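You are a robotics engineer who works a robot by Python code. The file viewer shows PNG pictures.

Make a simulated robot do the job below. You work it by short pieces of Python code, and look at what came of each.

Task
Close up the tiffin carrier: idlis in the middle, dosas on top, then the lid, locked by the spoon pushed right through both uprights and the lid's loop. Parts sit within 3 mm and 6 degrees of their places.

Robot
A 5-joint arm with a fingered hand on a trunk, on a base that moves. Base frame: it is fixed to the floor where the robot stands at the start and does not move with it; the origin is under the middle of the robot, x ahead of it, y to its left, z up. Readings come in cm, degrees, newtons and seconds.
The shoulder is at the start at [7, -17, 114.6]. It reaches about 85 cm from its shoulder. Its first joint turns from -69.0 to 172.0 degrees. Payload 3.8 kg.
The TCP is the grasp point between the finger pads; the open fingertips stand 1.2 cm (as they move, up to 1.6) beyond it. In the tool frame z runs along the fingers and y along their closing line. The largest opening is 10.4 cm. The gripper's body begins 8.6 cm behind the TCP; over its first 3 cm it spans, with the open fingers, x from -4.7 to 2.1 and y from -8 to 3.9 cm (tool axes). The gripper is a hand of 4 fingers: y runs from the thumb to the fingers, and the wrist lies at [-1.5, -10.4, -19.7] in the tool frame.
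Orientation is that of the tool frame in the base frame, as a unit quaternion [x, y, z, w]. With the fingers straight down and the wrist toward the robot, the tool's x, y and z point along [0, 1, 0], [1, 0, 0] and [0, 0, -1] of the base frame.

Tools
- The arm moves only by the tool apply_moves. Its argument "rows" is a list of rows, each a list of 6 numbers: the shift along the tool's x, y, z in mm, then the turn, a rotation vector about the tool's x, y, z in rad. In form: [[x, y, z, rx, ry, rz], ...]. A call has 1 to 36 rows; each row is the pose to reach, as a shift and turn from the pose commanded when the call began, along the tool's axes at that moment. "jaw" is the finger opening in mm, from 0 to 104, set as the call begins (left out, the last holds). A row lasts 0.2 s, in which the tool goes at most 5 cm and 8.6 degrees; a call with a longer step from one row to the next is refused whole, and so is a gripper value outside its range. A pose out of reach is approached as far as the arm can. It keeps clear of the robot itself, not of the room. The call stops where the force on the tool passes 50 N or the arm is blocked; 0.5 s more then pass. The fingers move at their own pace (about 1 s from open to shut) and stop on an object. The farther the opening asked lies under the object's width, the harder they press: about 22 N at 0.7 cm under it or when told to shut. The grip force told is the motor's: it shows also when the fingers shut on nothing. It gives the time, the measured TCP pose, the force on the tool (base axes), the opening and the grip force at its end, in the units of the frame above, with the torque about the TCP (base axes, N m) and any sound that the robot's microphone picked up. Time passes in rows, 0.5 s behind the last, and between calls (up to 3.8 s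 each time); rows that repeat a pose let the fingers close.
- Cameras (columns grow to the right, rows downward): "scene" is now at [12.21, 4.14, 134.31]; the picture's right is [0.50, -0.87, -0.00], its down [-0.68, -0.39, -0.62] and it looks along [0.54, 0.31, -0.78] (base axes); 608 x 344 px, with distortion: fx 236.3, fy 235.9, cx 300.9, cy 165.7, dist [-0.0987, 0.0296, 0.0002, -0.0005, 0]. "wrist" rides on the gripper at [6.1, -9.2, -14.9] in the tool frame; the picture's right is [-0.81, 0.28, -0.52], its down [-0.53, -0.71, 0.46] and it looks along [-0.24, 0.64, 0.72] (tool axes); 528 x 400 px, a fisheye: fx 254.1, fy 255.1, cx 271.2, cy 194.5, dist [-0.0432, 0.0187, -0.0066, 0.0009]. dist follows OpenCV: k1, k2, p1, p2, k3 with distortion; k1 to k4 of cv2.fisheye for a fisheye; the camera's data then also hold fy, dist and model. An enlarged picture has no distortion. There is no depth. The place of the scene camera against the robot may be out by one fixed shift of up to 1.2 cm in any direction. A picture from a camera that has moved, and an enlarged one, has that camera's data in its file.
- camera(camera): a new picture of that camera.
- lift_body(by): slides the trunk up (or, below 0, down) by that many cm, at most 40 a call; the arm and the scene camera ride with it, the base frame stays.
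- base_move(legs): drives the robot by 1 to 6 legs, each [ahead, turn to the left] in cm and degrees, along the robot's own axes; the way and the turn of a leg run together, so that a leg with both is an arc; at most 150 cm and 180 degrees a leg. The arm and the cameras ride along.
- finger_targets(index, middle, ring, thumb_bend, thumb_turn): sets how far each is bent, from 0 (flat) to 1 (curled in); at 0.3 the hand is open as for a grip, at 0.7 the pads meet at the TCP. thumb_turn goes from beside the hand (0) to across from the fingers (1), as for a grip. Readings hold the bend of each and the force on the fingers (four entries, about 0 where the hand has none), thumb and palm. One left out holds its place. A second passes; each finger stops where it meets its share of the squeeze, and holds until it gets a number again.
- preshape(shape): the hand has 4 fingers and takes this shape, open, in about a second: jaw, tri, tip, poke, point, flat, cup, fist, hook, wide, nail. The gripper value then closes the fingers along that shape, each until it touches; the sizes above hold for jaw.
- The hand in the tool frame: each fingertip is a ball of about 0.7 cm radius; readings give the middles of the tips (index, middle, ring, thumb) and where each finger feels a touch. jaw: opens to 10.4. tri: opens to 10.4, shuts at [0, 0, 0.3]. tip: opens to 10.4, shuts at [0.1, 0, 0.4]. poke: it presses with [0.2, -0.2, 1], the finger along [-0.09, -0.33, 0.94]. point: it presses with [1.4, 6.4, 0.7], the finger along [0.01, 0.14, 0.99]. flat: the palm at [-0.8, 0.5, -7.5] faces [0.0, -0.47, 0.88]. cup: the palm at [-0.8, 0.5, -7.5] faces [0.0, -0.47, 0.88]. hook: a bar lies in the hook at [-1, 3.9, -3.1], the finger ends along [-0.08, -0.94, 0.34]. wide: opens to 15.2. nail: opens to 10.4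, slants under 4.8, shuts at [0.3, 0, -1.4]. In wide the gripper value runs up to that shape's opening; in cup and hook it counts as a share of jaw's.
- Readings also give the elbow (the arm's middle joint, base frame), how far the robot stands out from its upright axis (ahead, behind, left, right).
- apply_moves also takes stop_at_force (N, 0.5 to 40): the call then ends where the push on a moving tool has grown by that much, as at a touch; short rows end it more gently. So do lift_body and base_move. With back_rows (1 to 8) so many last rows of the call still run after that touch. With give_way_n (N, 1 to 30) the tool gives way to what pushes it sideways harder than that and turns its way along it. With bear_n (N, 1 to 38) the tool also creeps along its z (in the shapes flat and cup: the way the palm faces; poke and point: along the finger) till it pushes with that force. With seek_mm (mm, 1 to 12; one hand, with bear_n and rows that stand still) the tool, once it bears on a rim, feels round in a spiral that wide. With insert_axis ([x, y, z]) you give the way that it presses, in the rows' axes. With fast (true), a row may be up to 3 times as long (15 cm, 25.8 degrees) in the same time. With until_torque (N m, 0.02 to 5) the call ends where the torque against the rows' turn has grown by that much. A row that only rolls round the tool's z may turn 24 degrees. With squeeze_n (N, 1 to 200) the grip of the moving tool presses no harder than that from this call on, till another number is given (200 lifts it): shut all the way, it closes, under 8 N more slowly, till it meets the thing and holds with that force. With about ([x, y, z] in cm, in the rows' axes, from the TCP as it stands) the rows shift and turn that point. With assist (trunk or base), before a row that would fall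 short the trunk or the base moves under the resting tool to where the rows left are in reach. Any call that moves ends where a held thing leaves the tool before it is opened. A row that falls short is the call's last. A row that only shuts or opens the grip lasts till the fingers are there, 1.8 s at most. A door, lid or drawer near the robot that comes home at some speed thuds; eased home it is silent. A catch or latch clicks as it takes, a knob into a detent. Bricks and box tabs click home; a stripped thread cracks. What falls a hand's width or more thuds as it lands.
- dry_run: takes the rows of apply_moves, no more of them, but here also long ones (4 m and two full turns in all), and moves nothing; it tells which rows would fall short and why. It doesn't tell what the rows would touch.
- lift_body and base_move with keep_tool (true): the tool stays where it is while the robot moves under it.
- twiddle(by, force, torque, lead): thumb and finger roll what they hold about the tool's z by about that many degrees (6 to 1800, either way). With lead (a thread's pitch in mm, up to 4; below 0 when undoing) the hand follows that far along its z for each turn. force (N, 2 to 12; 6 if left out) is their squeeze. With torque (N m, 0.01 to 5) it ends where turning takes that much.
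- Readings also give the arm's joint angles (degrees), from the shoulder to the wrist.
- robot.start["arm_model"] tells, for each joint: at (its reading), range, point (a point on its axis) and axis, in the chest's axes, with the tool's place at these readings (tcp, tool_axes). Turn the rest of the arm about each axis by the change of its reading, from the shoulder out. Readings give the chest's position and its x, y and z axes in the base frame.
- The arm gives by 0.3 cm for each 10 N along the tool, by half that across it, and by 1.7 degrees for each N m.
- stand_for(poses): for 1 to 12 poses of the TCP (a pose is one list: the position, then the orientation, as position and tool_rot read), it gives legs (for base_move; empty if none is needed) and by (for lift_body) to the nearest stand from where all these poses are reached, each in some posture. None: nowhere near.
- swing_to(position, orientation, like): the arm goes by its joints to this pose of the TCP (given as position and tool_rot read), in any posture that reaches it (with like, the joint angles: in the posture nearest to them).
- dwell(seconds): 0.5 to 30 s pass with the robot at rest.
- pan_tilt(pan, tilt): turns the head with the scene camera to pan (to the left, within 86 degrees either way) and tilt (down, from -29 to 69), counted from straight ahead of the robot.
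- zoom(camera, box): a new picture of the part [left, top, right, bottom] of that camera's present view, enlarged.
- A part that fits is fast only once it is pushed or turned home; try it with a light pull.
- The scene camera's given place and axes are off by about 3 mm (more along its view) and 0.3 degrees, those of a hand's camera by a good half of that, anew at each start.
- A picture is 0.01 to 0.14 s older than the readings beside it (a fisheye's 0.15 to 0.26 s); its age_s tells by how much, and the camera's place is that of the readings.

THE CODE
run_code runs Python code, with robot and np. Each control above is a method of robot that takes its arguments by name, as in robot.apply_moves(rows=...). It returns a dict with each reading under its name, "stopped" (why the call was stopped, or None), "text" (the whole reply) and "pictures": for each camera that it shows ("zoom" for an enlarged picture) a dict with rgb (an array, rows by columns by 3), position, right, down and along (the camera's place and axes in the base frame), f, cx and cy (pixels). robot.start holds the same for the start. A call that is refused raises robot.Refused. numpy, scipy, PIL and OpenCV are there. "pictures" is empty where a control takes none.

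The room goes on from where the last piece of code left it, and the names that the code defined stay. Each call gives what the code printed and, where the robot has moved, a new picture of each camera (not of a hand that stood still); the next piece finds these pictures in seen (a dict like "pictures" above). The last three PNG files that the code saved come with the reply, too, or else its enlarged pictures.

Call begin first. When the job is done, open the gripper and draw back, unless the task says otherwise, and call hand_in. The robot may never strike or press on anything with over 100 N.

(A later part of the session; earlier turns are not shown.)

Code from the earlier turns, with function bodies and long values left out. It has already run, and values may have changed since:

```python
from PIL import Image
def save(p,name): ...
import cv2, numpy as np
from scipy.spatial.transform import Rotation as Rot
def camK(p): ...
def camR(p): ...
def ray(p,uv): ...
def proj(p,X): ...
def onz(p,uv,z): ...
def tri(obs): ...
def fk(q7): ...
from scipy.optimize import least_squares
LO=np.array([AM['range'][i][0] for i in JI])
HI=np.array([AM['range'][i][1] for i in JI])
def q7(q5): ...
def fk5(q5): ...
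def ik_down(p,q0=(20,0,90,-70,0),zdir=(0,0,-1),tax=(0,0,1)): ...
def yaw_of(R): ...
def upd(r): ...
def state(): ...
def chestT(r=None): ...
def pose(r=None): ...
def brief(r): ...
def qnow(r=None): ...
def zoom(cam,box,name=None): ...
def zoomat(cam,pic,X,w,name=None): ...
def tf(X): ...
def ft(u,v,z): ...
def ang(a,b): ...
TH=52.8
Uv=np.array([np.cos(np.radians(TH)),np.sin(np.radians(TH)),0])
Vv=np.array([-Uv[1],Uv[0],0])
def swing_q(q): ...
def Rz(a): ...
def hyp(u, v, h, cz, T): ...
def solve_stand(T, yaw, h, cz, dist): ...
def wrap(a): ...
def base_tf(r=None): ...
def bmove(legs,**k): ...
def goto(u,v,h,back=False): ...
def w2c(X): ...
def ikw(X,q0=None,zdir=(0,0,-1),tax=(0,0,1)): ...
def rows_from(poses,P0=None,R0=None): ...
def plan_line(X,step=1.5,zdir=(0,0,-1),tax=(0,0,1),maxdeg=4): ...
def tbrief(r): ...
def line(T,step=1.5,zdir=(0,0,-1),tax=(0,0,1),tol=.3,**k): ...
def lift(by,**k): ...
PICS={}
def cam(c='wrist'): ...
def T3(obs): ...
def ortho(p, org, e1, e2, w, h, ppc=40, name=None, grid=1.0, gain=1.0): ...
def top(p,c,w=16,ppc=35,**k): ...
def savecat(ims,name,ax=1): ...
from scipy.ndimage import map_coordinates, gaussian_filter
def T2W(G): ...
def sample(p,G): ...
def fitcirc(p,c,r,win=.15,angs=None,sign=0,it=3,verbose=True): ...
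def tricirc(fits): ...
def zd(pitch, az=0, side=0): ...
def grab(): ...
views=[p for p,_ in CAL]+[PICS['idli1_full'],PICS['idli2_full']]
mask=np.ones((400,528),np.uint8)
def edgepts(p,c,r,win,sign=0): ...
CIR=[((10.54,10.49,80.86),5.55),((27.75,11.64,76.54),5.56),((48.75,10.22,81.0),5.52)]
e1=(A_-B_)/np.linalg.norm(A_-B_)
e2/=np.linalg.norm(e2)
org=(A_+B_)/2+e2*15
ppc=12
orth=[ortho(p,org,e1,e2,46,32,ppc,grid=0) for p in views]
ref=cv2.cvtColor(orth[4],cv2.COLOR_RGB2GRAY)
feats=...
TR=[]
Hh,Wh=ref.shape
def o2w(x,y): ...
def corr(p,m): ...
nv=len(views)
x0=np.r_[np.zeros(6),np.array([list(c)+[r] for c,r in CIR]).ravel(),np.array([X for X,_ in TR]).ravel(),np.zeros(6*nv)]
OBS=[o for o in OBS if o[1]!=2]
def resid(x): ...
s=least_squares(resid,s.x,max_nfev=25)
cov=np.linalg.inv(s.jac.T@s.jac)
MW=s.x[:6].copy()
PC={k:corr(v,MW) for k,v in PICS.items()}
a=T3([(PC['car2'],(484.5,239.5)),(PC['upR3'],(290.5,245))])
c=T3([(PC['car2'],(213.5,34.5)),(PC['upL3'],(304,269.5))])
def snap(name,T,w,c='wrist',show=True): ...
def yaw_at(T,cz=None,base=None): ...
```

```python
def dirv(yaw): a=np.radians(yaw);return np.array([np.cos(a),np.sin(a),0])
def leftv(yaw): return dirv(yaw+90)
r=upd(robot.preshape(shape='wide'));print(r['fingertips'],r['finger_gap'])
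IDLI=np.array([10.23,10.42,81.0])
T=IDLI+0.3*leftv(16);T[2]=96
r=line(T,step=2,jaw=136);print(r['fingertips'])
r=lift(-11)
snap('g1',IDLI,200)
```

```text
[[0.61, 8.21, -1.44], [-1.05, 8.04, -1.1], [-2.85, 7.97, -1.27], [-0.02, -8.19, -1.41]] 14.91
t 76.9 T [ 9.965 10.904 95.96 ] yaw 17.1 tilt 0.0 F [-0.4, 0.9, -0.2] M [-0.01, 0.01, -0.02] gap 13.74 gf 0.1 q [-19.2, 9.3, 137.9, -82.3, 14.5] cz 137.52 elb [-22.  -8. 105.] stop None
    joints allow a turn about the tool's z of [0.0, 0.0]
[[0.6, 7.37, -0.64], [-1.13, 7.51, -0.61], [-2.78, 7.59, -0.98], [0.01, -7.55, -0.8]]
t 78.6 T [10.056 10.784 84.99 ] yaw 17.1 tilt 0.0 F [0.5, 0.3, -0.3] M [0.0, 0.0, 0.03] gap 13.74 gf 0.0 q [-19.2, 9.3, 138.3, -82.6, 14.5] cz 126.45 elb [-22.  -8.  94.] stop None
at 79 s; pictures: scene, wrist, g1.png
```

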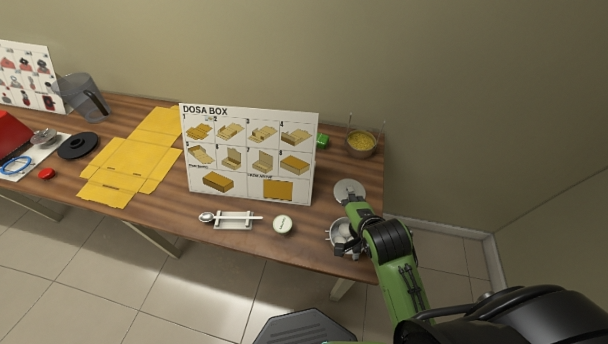

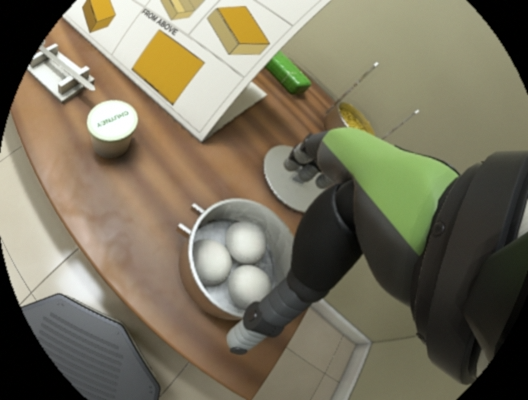

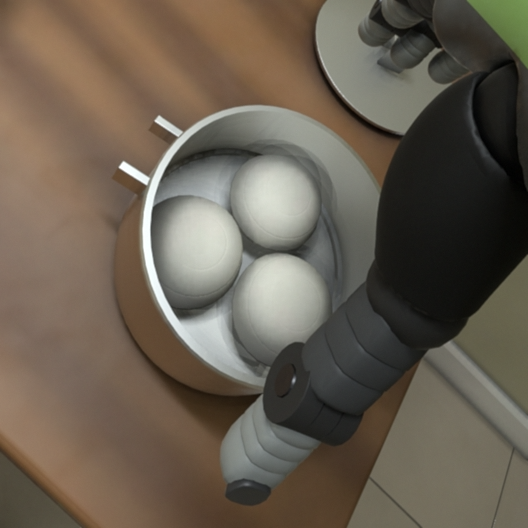

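```python
p,c,rr=fitcirc('g1',IDLI,5.5,win=.3,angs=np.arange(10,180,3),sign=-1)
r=lift(-5.3,stop_at_force=4);print(r['finger forces'])
snap('g2',IDLI,260)
p,c,rr=fitcirc('g2',IDLI,5.5,win=.3,angs=np.arange(30,170,3),sign=-1)
snap('g2s',IDLI,70,c='scene')
```

```text
circ [10.367 10.358 81.   ] D 10.806 n 57 mad 0.001
t 82.4 T [10.014 10.84  79.79 ] yaw 17.1 tilt 0.0 F [-0.2, -0.5, -0.3] M [0.01, 0.02, 0.01] gap 13.74 gf 0.0 q [-19.4, 9.3, 137.8, -82.0, 14.6] cz 121.28 elb [-22.  -8.  89.] stop None
[0.1, 0.1, 0.1, 0.0, 0.1, 0.1]
circ [ 9.989 10.501 81.   ] D 10.662 n 47 mad 0.008
at 82 s; pictures: scene, wrist, g2.png, g2s.png
```

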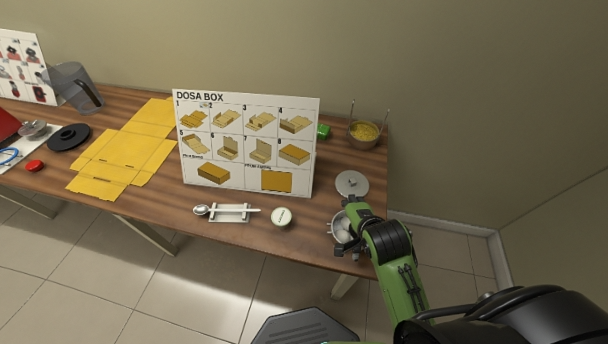

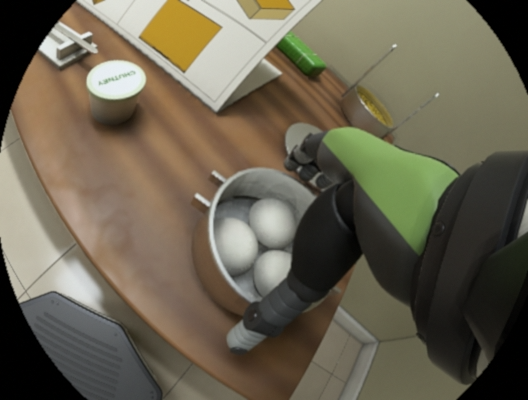

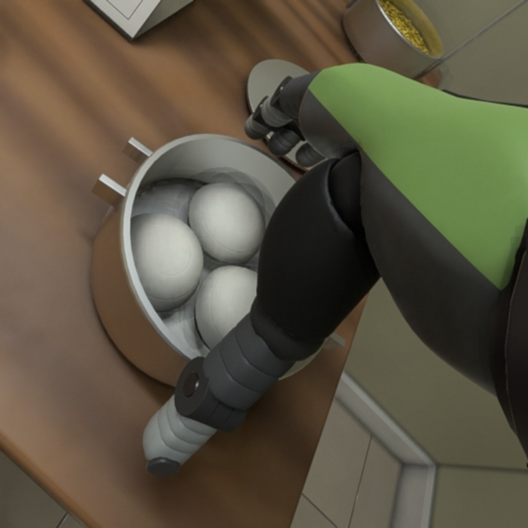

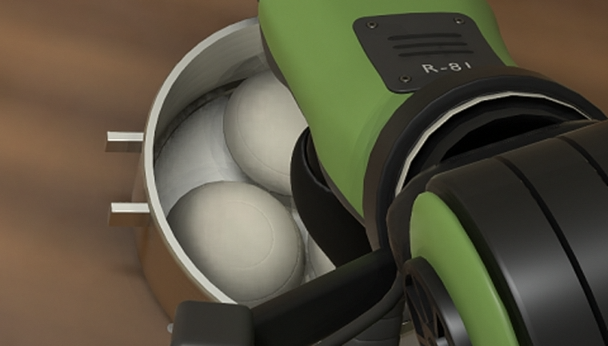

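```python
def hold(n=6,**k):
    r=upd(robot.apply_moves(rows=[[0,0,0,0,0,0]]*n,**k));tbrief(r);print('   ff',r['finger forces'],'tips',r['fingertips']);return r
r=hold(10,jaw=95,squeeze_n=15)
print(r['text'])
snap('g3',IDLI,260)
```

```text
t 85.0 T [10.044 10.75  79.79 ] yaw 17.2 tilt 0.1 F [1.5, -0.2, 1.9] M [0.02, 0.06, -0.01] gap 10.95 gf 15.2 q [-19.4, 9.1, 138.0, -82.0, 14.5] cz 121.28 elb [-22.  -8.  89.] stop None
    mean force [0.54, -0.61, 2.2]
    touch [[0.59, 5.37, -1.22], [-0.96, 5.35, 0.28], None, [0.13, -5.63, -1.12]]
    joints allow a turn about the tool's z of [0.0, 0.0]
   ff [10.4, 4.3, 0.1, 0.1, 14.7, 0.1] tips [[0.59, 6.02, 0.2], [-1.14, 5.91, 0.37], [-2.81, 5.52, 0.01], [-0.01, -6.17, 0.02]]
time: 85.0
position: [55.51, 11.2, 79.79]
tool_rot: [0.174, 0.985, 0.001, 0.0]
ft_force: [1.5, -0.2, 1.9]
mean force: [0.54, -0.61, 2.2]
moment: [0.02, 0.06, -0.01]
finger_gap: 10.95
grip_force: 15.2
shape: wide
bend: [0.3, 0.31, 0.33, 0.38, 0.97]
finger forces: [10.4, 4.3, 0.1, 0.1, 14.7, 0.1]
fingertips: [[0.59, 6.02, 0.2], [-1.14, 5.91, 0.37], [-2.81, 5.52, 0.01], [-0.01, -6.17, 0.02]]
touch: [[0.59, 5.37, -1.22], [-0.96, 5.35, 0.28], -, [0.13, -5.63, -1.12]]
joint angles: [-19.4, 9.1, 0.0, 138.0, 0.0, -82.0, 14.5]
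elbow: [50.87, -25.55, 88.7]
joints allow a turn about the tool's z of: [0.0, 0.0]
trunk travel left (down, up): [-66.5, 27.5]
robot x, y, heading: [29.25, -19.48, 78.3]
stands out: [43.0, 27.2, 30.9, 30.9]
chest position: [29.43, -19.71, 121.28]
chest axes: [[0.199, 0.98, 0.0002], [-0.98, 0.199, 0.0003], [0.0002, -0.0003, 1.0]]
head pan, tilt: [-12.0, 51.9]
at 85 s; pictures: scene, wrist, g3.png
```

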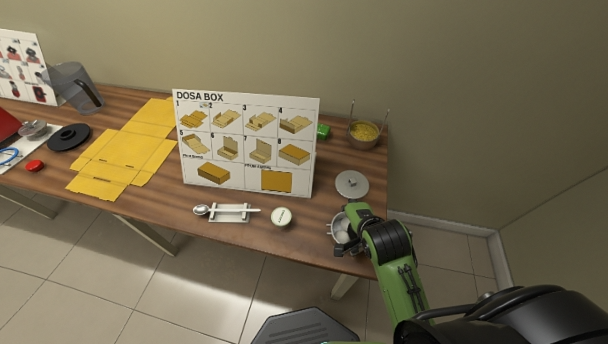

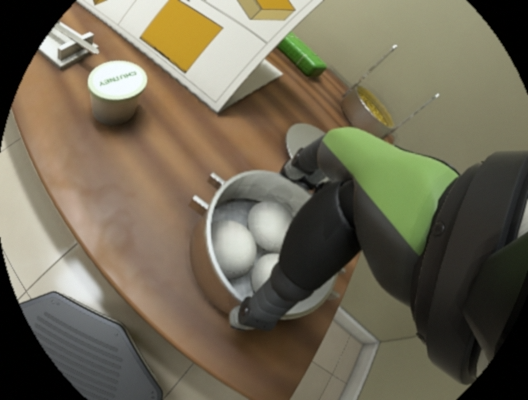

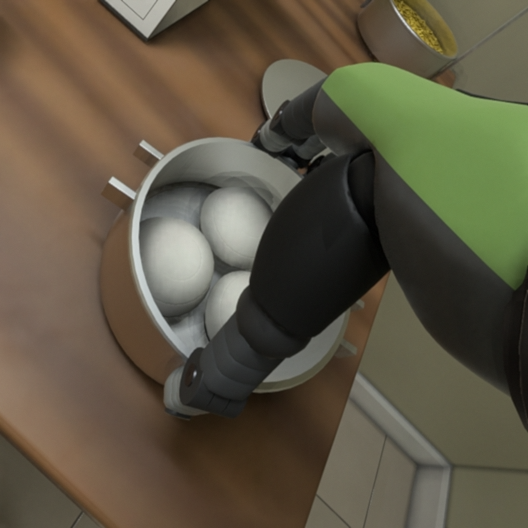

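```python
r=lift(2)
r=upd(robot.dwell(seconds=1));tbrief(r);print(r['finger forces'],r['fingertips'])
snap('g4',IDLI+[0,0,2],260)
def toolpt(p,x):
    P,R=p['tool'];return tf(P+R@np.array(x,float))
def totool(p,T):
    P,R=p['tool'];return (T2W(T)-P)@R
```

```text
t 85.7 T [ 9.882 10.865 81.64 ] yaw 17.1 tilt 0.0 F [0.7, -0.1, -1.4] M [0.03, 0.01, 0.01] gap 11.0 gf 15.1 q [-19.3, 9.2, 138.1, -82.3, 14.5] cz 123.1 elb [-22.  -8.  90.] stop None
    touch [[0.54, 5.33, -0.89], [-1.01, 5.33, 0.29], None, [0.03, -5.65, -1.07]]
t 86.7 T [ 9.932 10.865 81.66 ] yaw 17.1 tilt 0.0 F [0.1, 0.3, -2.0] M [0.01, 0.01, 0.01] gap 11.06 gf 15.0 q [-19.2, 9.2, 138.2, -82.6, 14.5] cz 123.07 elb [-22.  -8.  91.] stop None
    mean force [0.14, -0.01, -2.2]
    touch [[0.61, 5.25, -0.97], [-0.96, 5.26, 0.32], None, [0.14, -5.66, -1.13]]
[11.0, 4.9, 0.1, 0.1, 15.3, 0.0] [[0.66, 5.78, 0.24], [-1.05, 5.79, 0.4], [-2.81, 5.52, 0.01], [0.04, -6.06, -0.09]]
at 87 s; pictures: scene, wrist, g4.png
```

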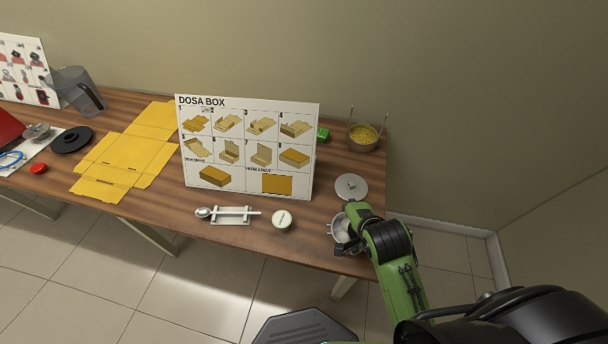

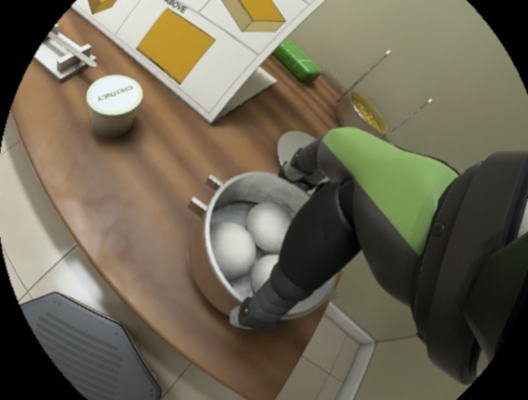

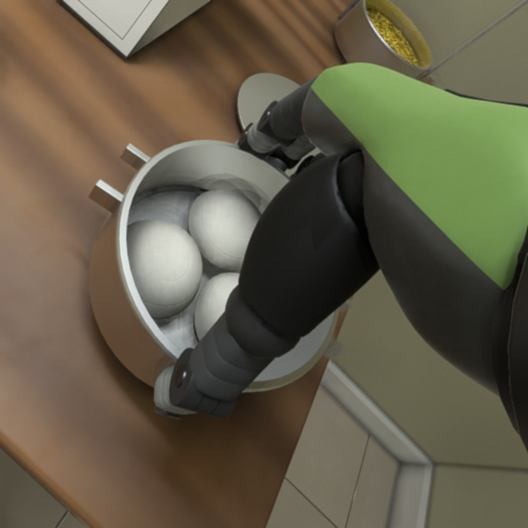

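```python
r=lift(14.5)
r=upd(robot.dwell(seconds=.5));tbrief(r);print(r['finger forces'],r['fingertips'])
def snapbox(name,box,c='wrist',show=False):
    z=zoom(c,box,name+'.png' if show else None)
    if c=='wrist': z=corr(z,MW)
    z['tool']=pose();PICS[name]=z;return z
z=snapbox('h1',[180,150,360,330])
def circ(r,z,n=120,a0=0,a1=360):
    a=np.radians(np.linspace(a0,a1,n));return np.c_[r*np.cos(a),r*np.sin(a),np.full(n,z)]
def box_lines(x0,x1,y0,y1,z0,z1):
    L=[]
    for z in (z0,z1): L.append(np.array([(x0,y0,z),(x1,y0,z),(x1,y1,z),(x0,y1,z),(x0,y0,z)],float))
    for x in (x0,x1):
        for y in (y0,y1): L.append(np.array([(x,y,z0),(x,y,z1)],float))
    return L
def tin_model(h=4.8,ro=5.5):
    # origin at rim centre, z up, lugs along y
    L=[circ(ro,0),circ(ro-.3,0),circ(ro,-h)]
    for s in (1,-1):
        for x in (1.19,-1.19): L+=box_lines(x-.15,x+.15,s*5.35,s*6.45,-1.4,-.6)
    return L
def place(L,c,yaw,tilt=(0,0)):
    R=Rz(yaw)@Rot.from_rotvec([tilt[0],tilt[1],0],degrees=True).as_matrix()
    return [l@R.T+np.array(c) for l in L]
def overlay(p,Ls,name=None,scale=2,cols=((255,0,0),(0,255,0),(0,160,255),(255,0,255)),gain=1):
    p=PICS[p] if isinstance(p,str) else p
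    im=cv2.resize(np.clip(p['rgb'].astype(float)*gain,0,255).astype(np.uint8),None,fx=scale,fy=scale,interpolation=cv2.INTER_CUBIC)
    for L,col in zip(Ls,cols):
        for l in L:
            uv=(np.atleast_2d(proj(p,T2W(l)))+.5)*scale-.5
            cv2.polylines(im,[np.round(np.clip(uv,-1e5,1e5)*16).astype(np.int32)],False,col,1,cv2.LINE_AA,4)
    if name: Image.fromarray(im).save(name)
    return im
c=toolpt(z,(-.3,-.2,-1.1));overlay(z,[place(tin_model(),c,12.8)],'a.png')
```

```text
t 89.0 T [ 9.954 10.87  96.16 ] yaw 17.1 tilt 0.0 F [0.4, -0.1, -1.8] M [-0.01, 0.05, -0.05] gap 11.04 gf 14.8 q [-19.4, 9.2, 138.0, -82.2, 14.5] cz 137.67 elb [-22.  -8. 105.] stop None
    touch [[0.61, 5.26, -0.8], [-0.9, 5.26, 0.4], None, [0.06, -5.58, -0.96]]
t 89.5 T [ 9.955 10.884 96.21 ] yaw 17.1 tilt 0.0 F [0.8, -0.3, -1.4] M [0.01, 0.0, 0.02] gap 11.04 gf 14.5 q [-19.3, 9.2, 138.1, -82.3, 14.5] cz 137.66 elb [-22.  -8. 105.] stop None
    mean force [0.09, -0.1, -1.72]
    touch [[0.63, 5.22, -0.89], [-0.95, 5.26, 0.41], None, [0.09, -5.65, -1.08]]
[11.0, 5.2, 0.0, 0.0, 15.6, 0.0] [[0.72, 6.05, 0.17], [-1.05, 5.65, 0.55], [-2.81, 5.52, 0.01], [0.04, -6.06, -0.09]]
at 90 s; pictures: scene, wrist, a.png
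```

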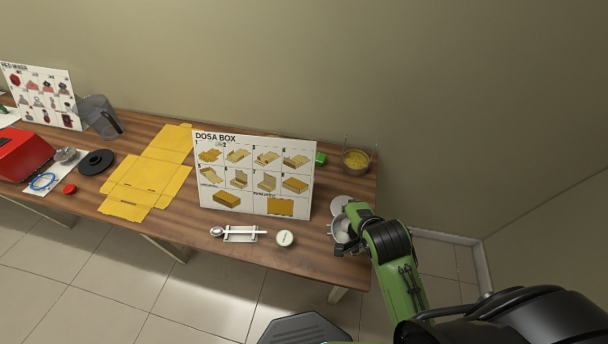

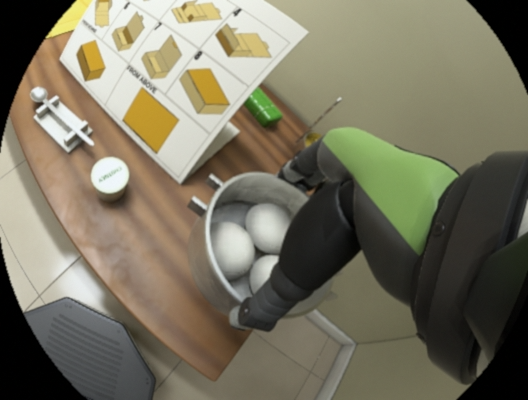

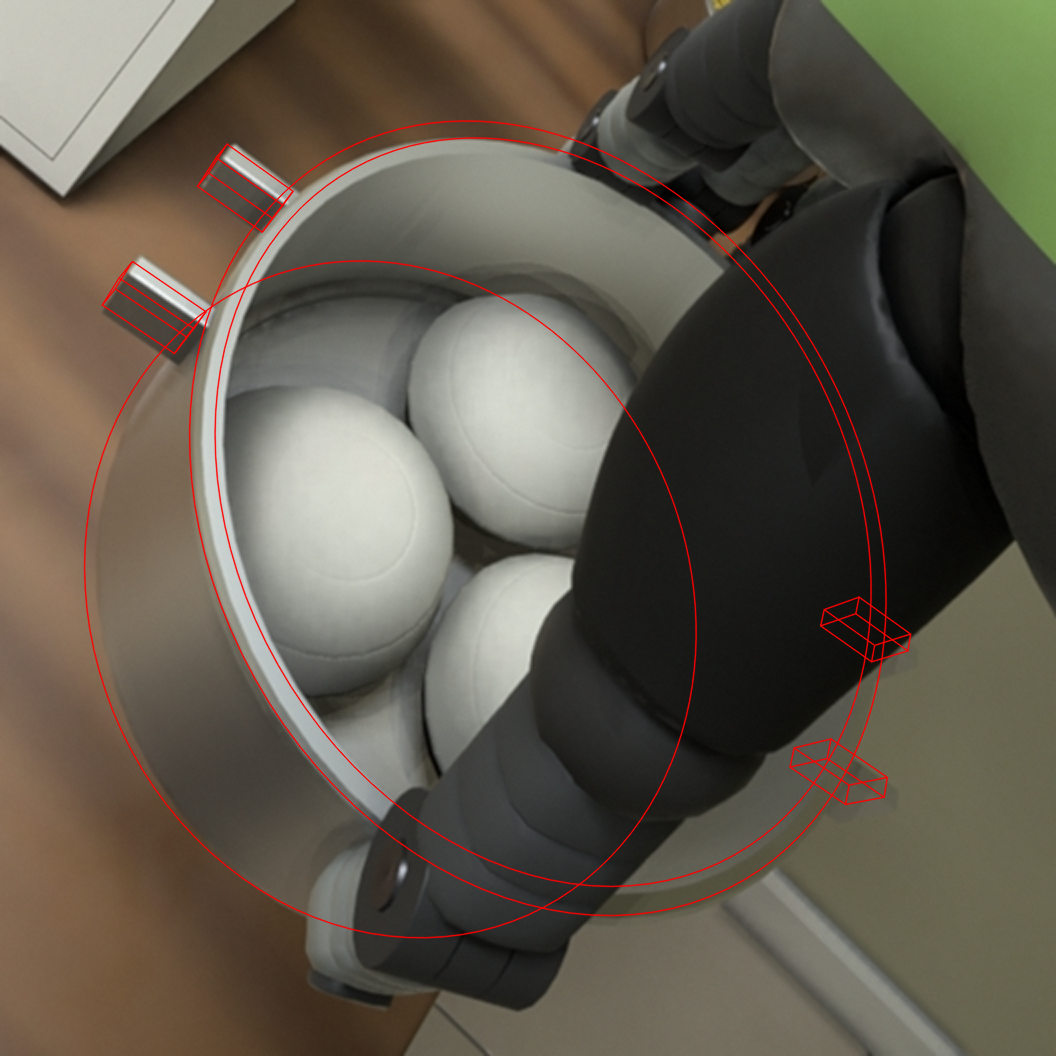

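```python
def edgefit(views_segs,x0,placer,free,win=(8,5,3,3),prior=None,verbose=True):
    # views_segs: list of (pic,[ (Nx3 local polyline), ...]); placer(x,pts)->table pts
    x=np.array(x0,float);free=list(free)
    for w in win:
        obs=[]
        for p,segs in views_segs:
            g=gaussian_filter(p['rgb'].astype(float),(.7,.7,0));H,W=g.shape[:2]
            for l in segs:
                uv=proj(p,T2W(placer(x,l)));t=np.gradient(uv,axis=0);t/=np.linalg.norm(t,axis=1)[:,None];n=np.c_[-t[:,1],t[:,0]]
                ds=np.arange(-w,w+.01,.25)
                S=uv[:,None,:]+ds[None,:,None]*n[:,None,:]
                v=np.stack([map_coordinates(g[...,c],[S[...,1],S[...,0]],order=1,mode='nearest') for c in range(3)],-1)
                m=np.linalg.norm(np.gradient(v,axis=1),axis=2)*np.exp(-.5*(ds/w)**2)
                i=m.argmax(1);ok=(i>0)&(i<len(ds)-1)&(m.max(1)>.4)&(uv[:,0]>3)&(uv[:,0]<W-3)&(uv[:,1]>3)&(uv[:,1]<H-3)
                if ok.sum()>1: obs.append((p,l[ok],S[np.arange(len(l)),i][ok],n[ok]))
        def res(y):
            xx=x.copy();xx[free]=y
            o=[((proj(p,T2W(placer(xx,l)))-e)*n).sum(1) for p,l,e,n in obs]
            if prior is not None: o.append(((xx-np.array(x0))/np.array(prior))[free])
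            return np.concatenate(o)
        s=least_squares(res,x[free],loss='cauchy',f_scale=.7);x[free]=s.x
    if verbose: print('fit',x,'mad %.2f'%np.median(abs(s.fun)),'n',len(s.fun))
    return x
def placer(x,l): return place([l],x[:3],x[3],x[4:6])[0]
def seg(a,b,n=10,trim=.12): return np.array(a,float)+np.linspace(trim,1-trim,n)[:,None]*(np.array(b,float)-np.array(a,float))
segs=[circ(5.5,0,40,15,165),circ(5.2,0,40,15,165),circ(5.5,0,15,208,255),circ(5.2,0,15,208,250)]
for xl in (1.19,-1.19):
    segs+=[seg((xl+.15,5.4,-.6),(xl+.15,6.45,-.6)),seg((xl-.15,5.4,-.6),(xl-.15,6.45,-.6))]
c=toolpt(z,(-.5,-.2,-1.05))
xf=edgefit([(z,segs)],np.r_[c,12.8,0,0],placer,range(6),win=(4,3,2,2))
print('tool frame centre',totool(z,xf[:3]))
overlay(z,[place(tin_model(),xf[:3],xf[3],xf[4:6])],'a.png')
```

```text
fit [ 9.888 10.393 97.154 10.818  0.06   2.013] mad 0.38 n 148
tool frame centre [[-0.45  -0.208 -0.944]]
at 90 s; pictures: a.png
```

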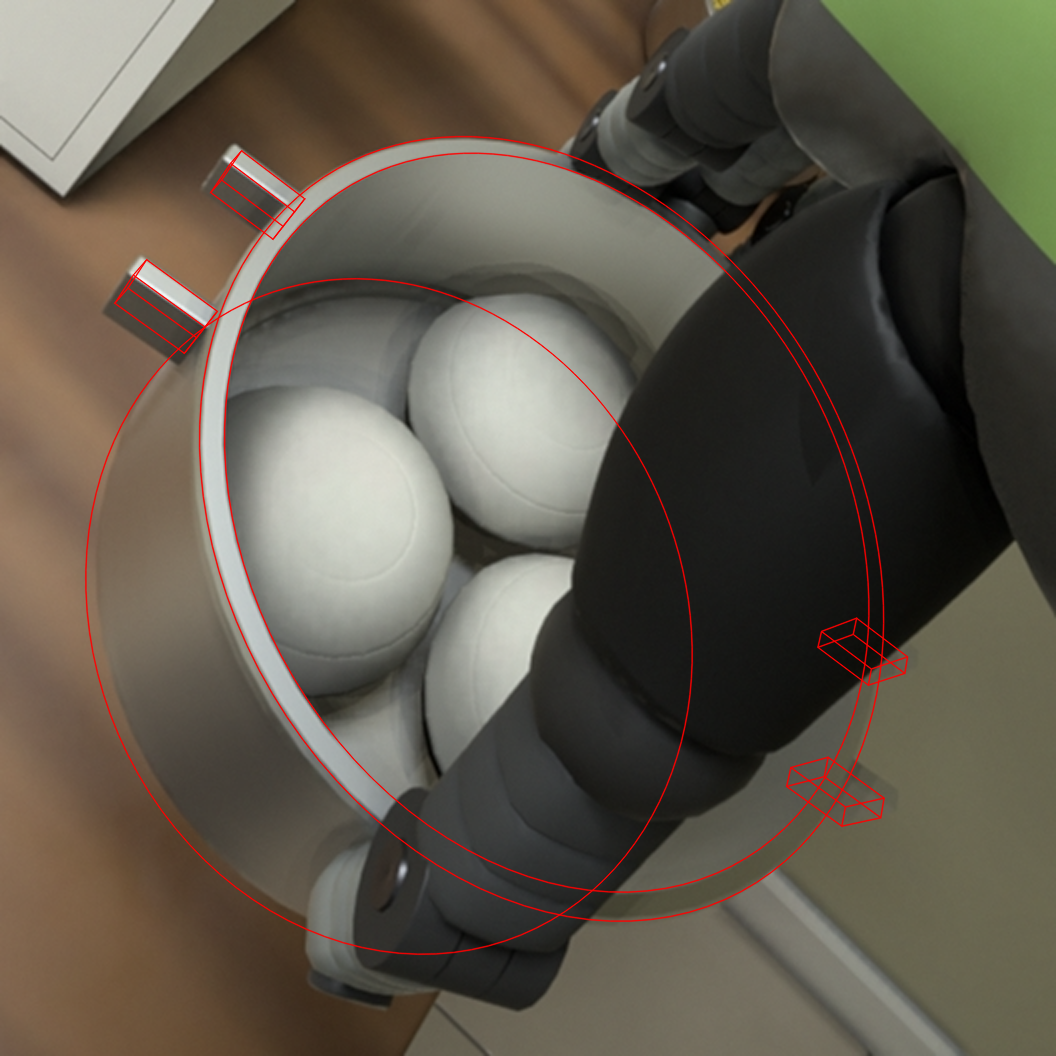

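```python
rimsegs=lambda a0,a1:[circ(5.5,0,40,a0,a1),circ(5.2,0,40,a0,a1)]
fits={}
for n,(a0,a1) in dict(idli1=(0,360),idli2=(0,360),g1=(10,170)).items():
    fits[n]=edgefit([(PICS[n],rimsegs(a0,a1))],[10.23,10.42,81,12.8,0,0],placer,range(3),win=(3,2,2))
def loc(n,uv):
    p=dict(PICS[n]);x=fits[n];p['position']=p['position']-(T2W(x[:3])[0]-T2W([10.23,10.42,81])[0]);return p,uv
def L3(obs):
    X,res=tri([loc(n,uv) for n,uv in obs]);t=Rz(-12.8)@(tf(X)-np.array([10.23,10.42,81]));print(t,[r.tolist() for r in res])
def crop(p,box,scale,gain=1):
    p=PICS[p] if isinstance(p,str) else p
    im=p['rgb'][box[1]:box[3],box[0]:box[2]];im=cv2.resize(np.clip(im.astype(float)*gain,0,255).astype(np.uint8),None,fx=scale,fy=scale,interpolation=cv2.INTER_CUBIC)
    return im
def tin_model(h=4.8,ro=5.5,zt=-.5,zb=-1.4,rt=6.55):
    L=[circ(ro,0),circ(ro-.3,0),circ(ro,-h)]
    for s in (1,-1):
        for x in (1.19,-1.19): L+=box_lines(x-.15,x+.15,s*5.35,s*rt,zb,zt)
    return L
savecat([overlay(n,[place(tin_model(),fits[n][:3],12.8)],scale=2)[100:900,:1000] for n in ('idli1',)],'a.png')
savecat([overlay(n,[place(tin_model(),fits[n][:3],12.8)],scale=2)[:760] for n in ('idli2',)],'b.png')
savecat([overlay(n,[place(tin_model(),fits[n][:3],12.8)],scale=2)[100:900,:1000] for n in ('g1',)],'c.png')
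```

```text
fit [10.172 10.293 80.895 12.8    0.     0.   ] mad 0.27 n 79
fit [10.264 10.404 81.075 12.8    0.     0.   ] mad 0.25 n 75
fit [10.028 10.232 81.448 12.8    0.     0.   ] mad 0.53 n 66
at 90 s; pictures: a.png, b.png, c.png
```

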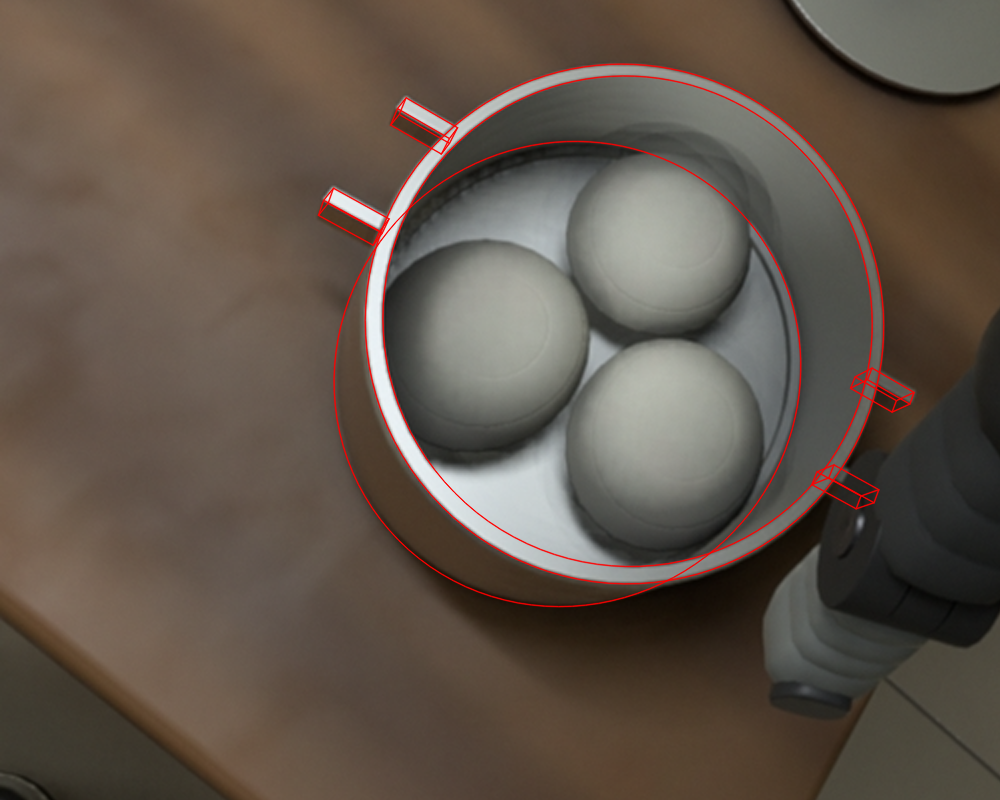

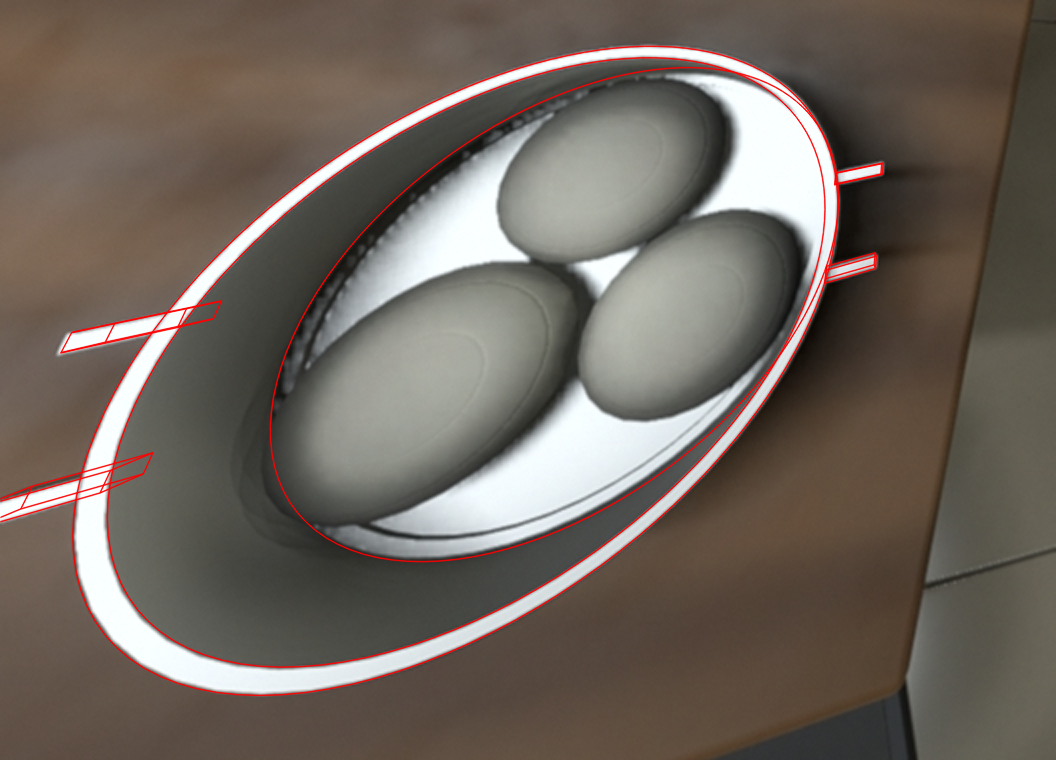

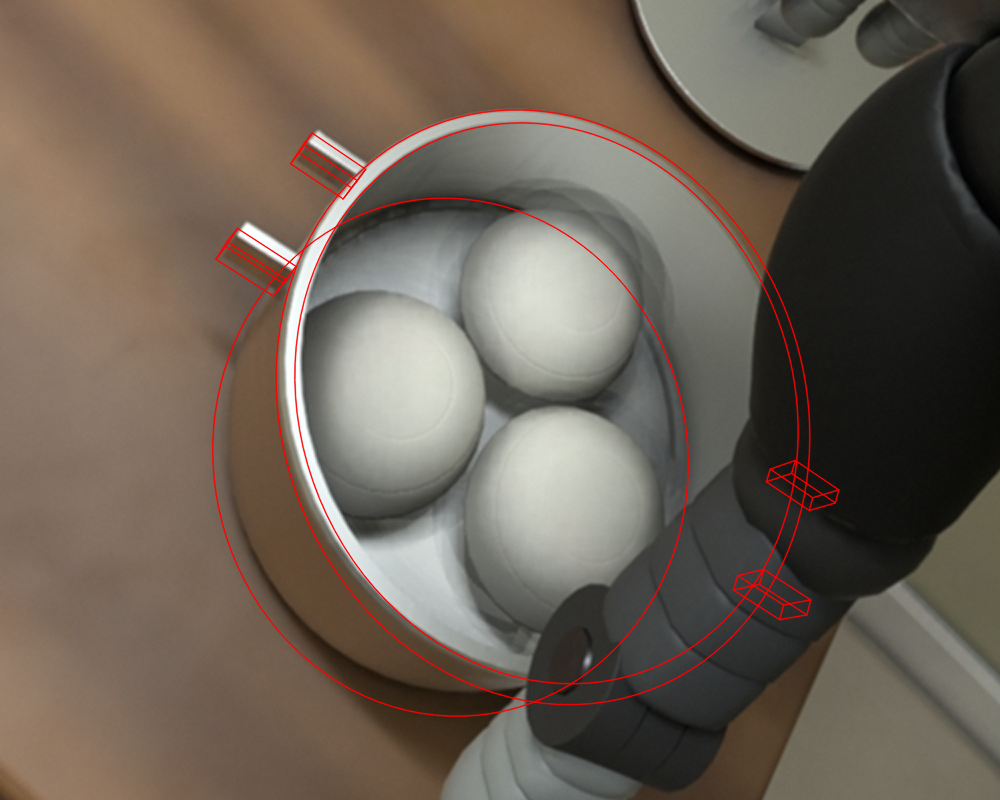

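```python
def tinsegs(right=True):
    segs=[circ(5.5,0,40,15,165),circ(5.2,0,40,15,165),circ(5.5,0,15,208,255),circ(5.2,0,15,208,250)]
    for xl in (1.19,-1.19):
        segs+=[seg((xl+.15,5.45,-.5),(xl+.15,6.55,-.5)),seg((xl-.15,5.45,-.5),(xl-.15,6.55,-.5))]
    return segs
z=PICS['h1']
xf=edgefit([(z,tinsegs())],np.r_[xf[:3],12.8,0,1],placer,range(6),win=(3,2,2))
print('tool frame centre',totool(z,xf[:3]))
overlay(z,[place(tin_model(),xf[:3],xf[3],xf[4:6])],'a.png')
YI,YO=5.57,5.87
def upright(y):
    return [np.array([(-.9,y,-15.8),(-.9,y,-.7),(-.4,y,0),(.4,y,0),(.9,y,-.7),(.9,y,-15.8)]),np.array([(-.55,y,-1.075),(.55,y,-1.075),(.55,y,-1.725),(-.55,y,-1.725),(-.55,y,-1.075)])]
def car_model(rim=-11.9):
    # origin at the centre, at the height of the uprights' tops
    L=[circ(5.5,rim),circ(5.2,rim)]
    for y in (YI,YO,-YI,-YO): L+=upright(y)
    return L
CAR=np.array([48.29,10.10,92.82,-6.23,0,0])
M=place(car_model(),CAR[:3],CAR[3])
overlay('car2',[M],'b.png')
savecat([overlay(n,[M],scale=1) for n in ('upR3','upL3')],'c.png')
```

```text
fit [ 9.871 10.393 97.147 11.572  0.472  2.26 ] mad 0.28 n 148
tool frame centre [[-0.444 -0.225 -0.937]]
at 90 s; pictures: a.png, b.png, c.png
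```

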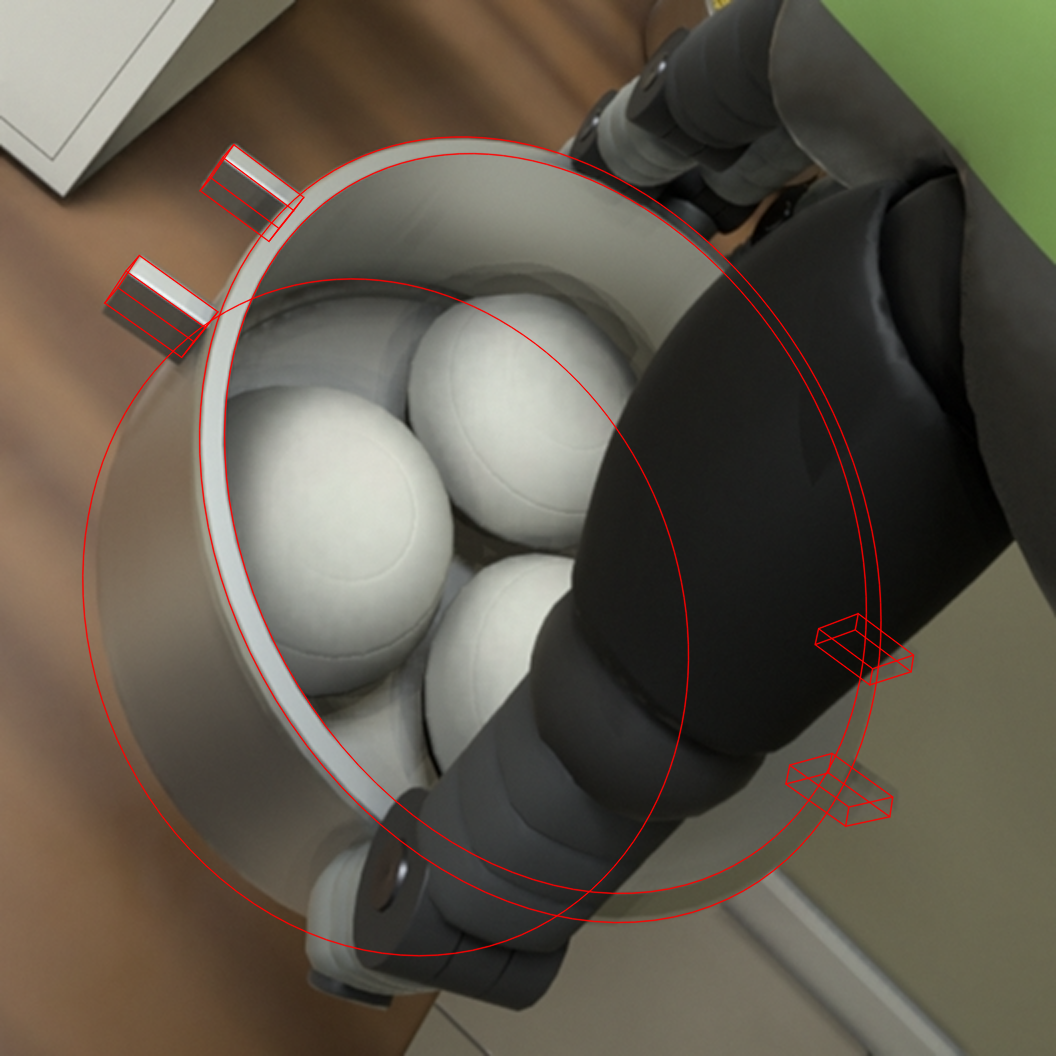

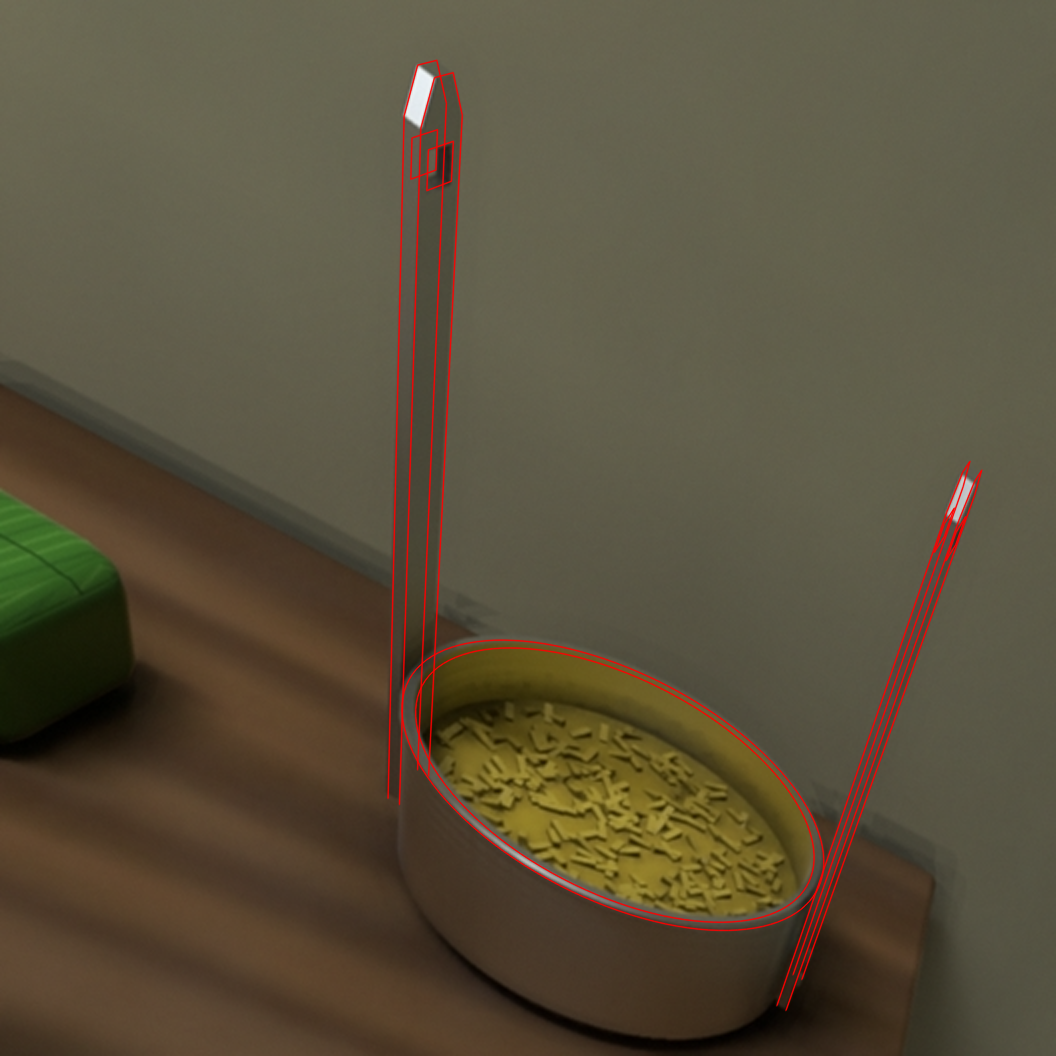

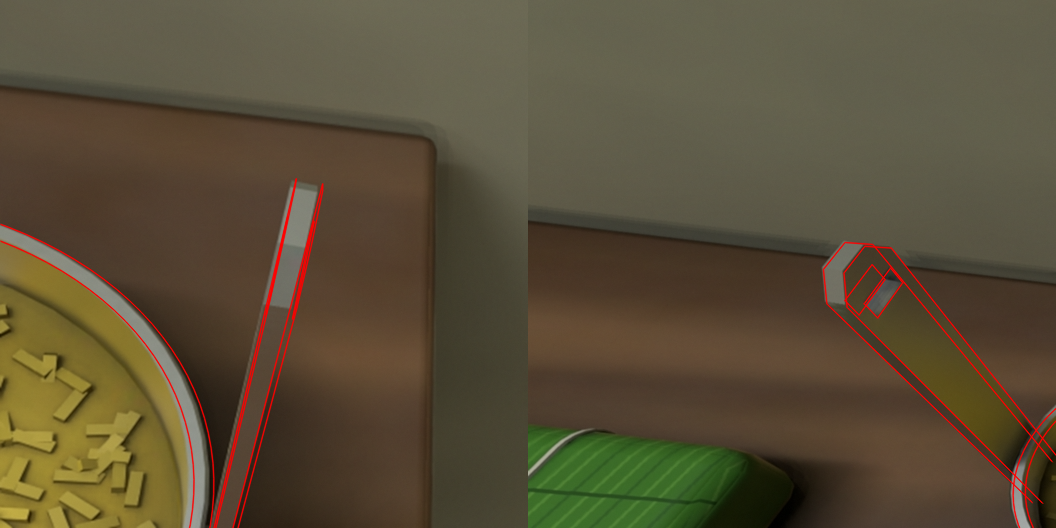

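```python
RT=np.stack([Uv,Vv,[0,0,1.]],1)   # table -> world
def objR(x): return RT@Rz(x[3])@Rot.from_rotvec([x[4],x[5],0],degrees=True).as_matrix()
def inhand(p,x):
    P,R=p['tool'];return R.T@(T2W(x[:3])[0]-P),R.T@objR(x)
def objx(H,PR=None):
    P,R=PR or pose();Ro=RT.T@R@H[1];c=tf(P+R@H[0])
    yaw=np.degrees(np.arctan2(Ro[1,0]-Ro[0,1],Ro[0,0]+Ro[1,1]));t=Rot.from_matrix(Rz(-yaw)@Ro).as_rotvec(degrees=True)
    return np.r_[c,yaw,t[:2]]
def ik_obj(H,T,dz=0,q0=None,up=(0,0,1),CC=None):
    C,CR=CC or chestT();C=C+np.array([0,0,dz]);X=CR.T@(T2W(T)[0]-C);u=CR.T@RT@np.array(up,float);u/=np.linalg.norm(u)
    def res(q):
        P,R,_=fk5(q);return np.r_[P+R@H[0]-X,30*(R@H[1][:,2]-u)]
    s=least_squares(res,np.clip(qnow() if q0 is None else q0,LO+.01,HI-.01),bounds=(LO,HI))
    P,R,pts=fk5(s.x);PR=(CR@P+C,CR@R)
    return s.x,np.linalg.norm(s.fun),PR,objx(H,PR),tf(CR@pts[3]+C)
H=inhand(z,xf)
for dz in (-8,-4,0,2,4):
    q,e,PR,x,el=ik_obj(H,(48.29,10.1,98.5),dz);print(dz,q.round(0),round(e,2),x,el)
```

```text
-8 [ 47.  18.  63. -74.  19.] 0.0 [48.29  10.1   98.5   -7.642  0.     0.   ] [ 10.795   2.217 109.643]
-4 [ 45.  17.  58. -67.  19.] 0.0 [48.29  10.1   98.5   -6.946 -0.     0.   ] [ 10.11    2.212 112.734]
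0 [ 44.  17.  52. -60.  18.] 0.0 [48.29  10.1   98.5   -6.004 -0.     0.   ] [  9.717   2.403 116.254]
2 [ 44.  17.  48. -56.  18.] 0.0 [48.29  10.1   98.5   -5.451 -0.     0.   ] [  9.676   2.593 118.221]
4 [ 44.  16.  43. -51.  17.] 0.0 [48.29  10.1   98.5   -4.842 -0.     0.   ] [  9.783   2.865 120.38 ]
at 90 s; pictures: none, as the robot has not moved
```

```python
def oline(H,T,step=1.5,up=(0,0,1),tol=.15,maxdeg=3,pad=1,**k):
    x0=objx(H);T=np.array(T,float);P0,R0=pose();u0=RT.T@R0@H[1][:,2];u1=np.array(up,float)
    q,e,PR,x,el=ik_obj(H,T,up=up)
    dang=np.degrees(Rot.from_matrix(R0.T@PR[1]).magnitude())
    n=int(np.clip(np.ceil(max(np.linalg.norm(T-x0[:3])/step,dang/maxdeg)),1,36-pad));q=qnow();ps=[]
    for i in range(1,n+1):
        s=i/n;q,e,PR,x,el=ik_obj(H,x0[:3]+(T-x0[:3])*s,q0=q,up=u0*(1-s)+u1*s)
        if e>tol: raise RuntimeError(f'IK err {e:.2f} q {q}')
        ps.append(PR)
    r=upd(robot.apply_moves(rows=rows_from(ps+[ps[-1]]*pad),**k));tbrief(r);print('   obj',objx(H));return r
r=oline(H,(39,11,98.6),step=1.2)
z=snapbox('h2',[170,90,410,330])
xh=objx(H)
overlay(z,[place(tin_model(),xh[:3],xh[3],xh[4:6]),M],'a.png')
```

```text
t 95.7 T [39.217 11.4   97.62 ] yaw 0.7 tilt 2.5 F [-0.4, 0.0, -2.1] M [0.03, -0.02, 0.01] gap 11.04 gf 14.6 q [25.8, 16.4, 84.6, -74.3, 22.4] cz 137.66 elb [  3.  -1. 110.] stop None
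    touch [[0.63, 5.21, -0.86], [-1.0, 5.25, 0.56], None, [0.12, -5.65, -0.92]]
    joints allow a turn about the tool's z of [0.0, 0.0]
   obj [38.958 10.965 98.552 -4.751 -0.062 -0.227]
at 96 s; pictures: scene, wrist, a.png
```

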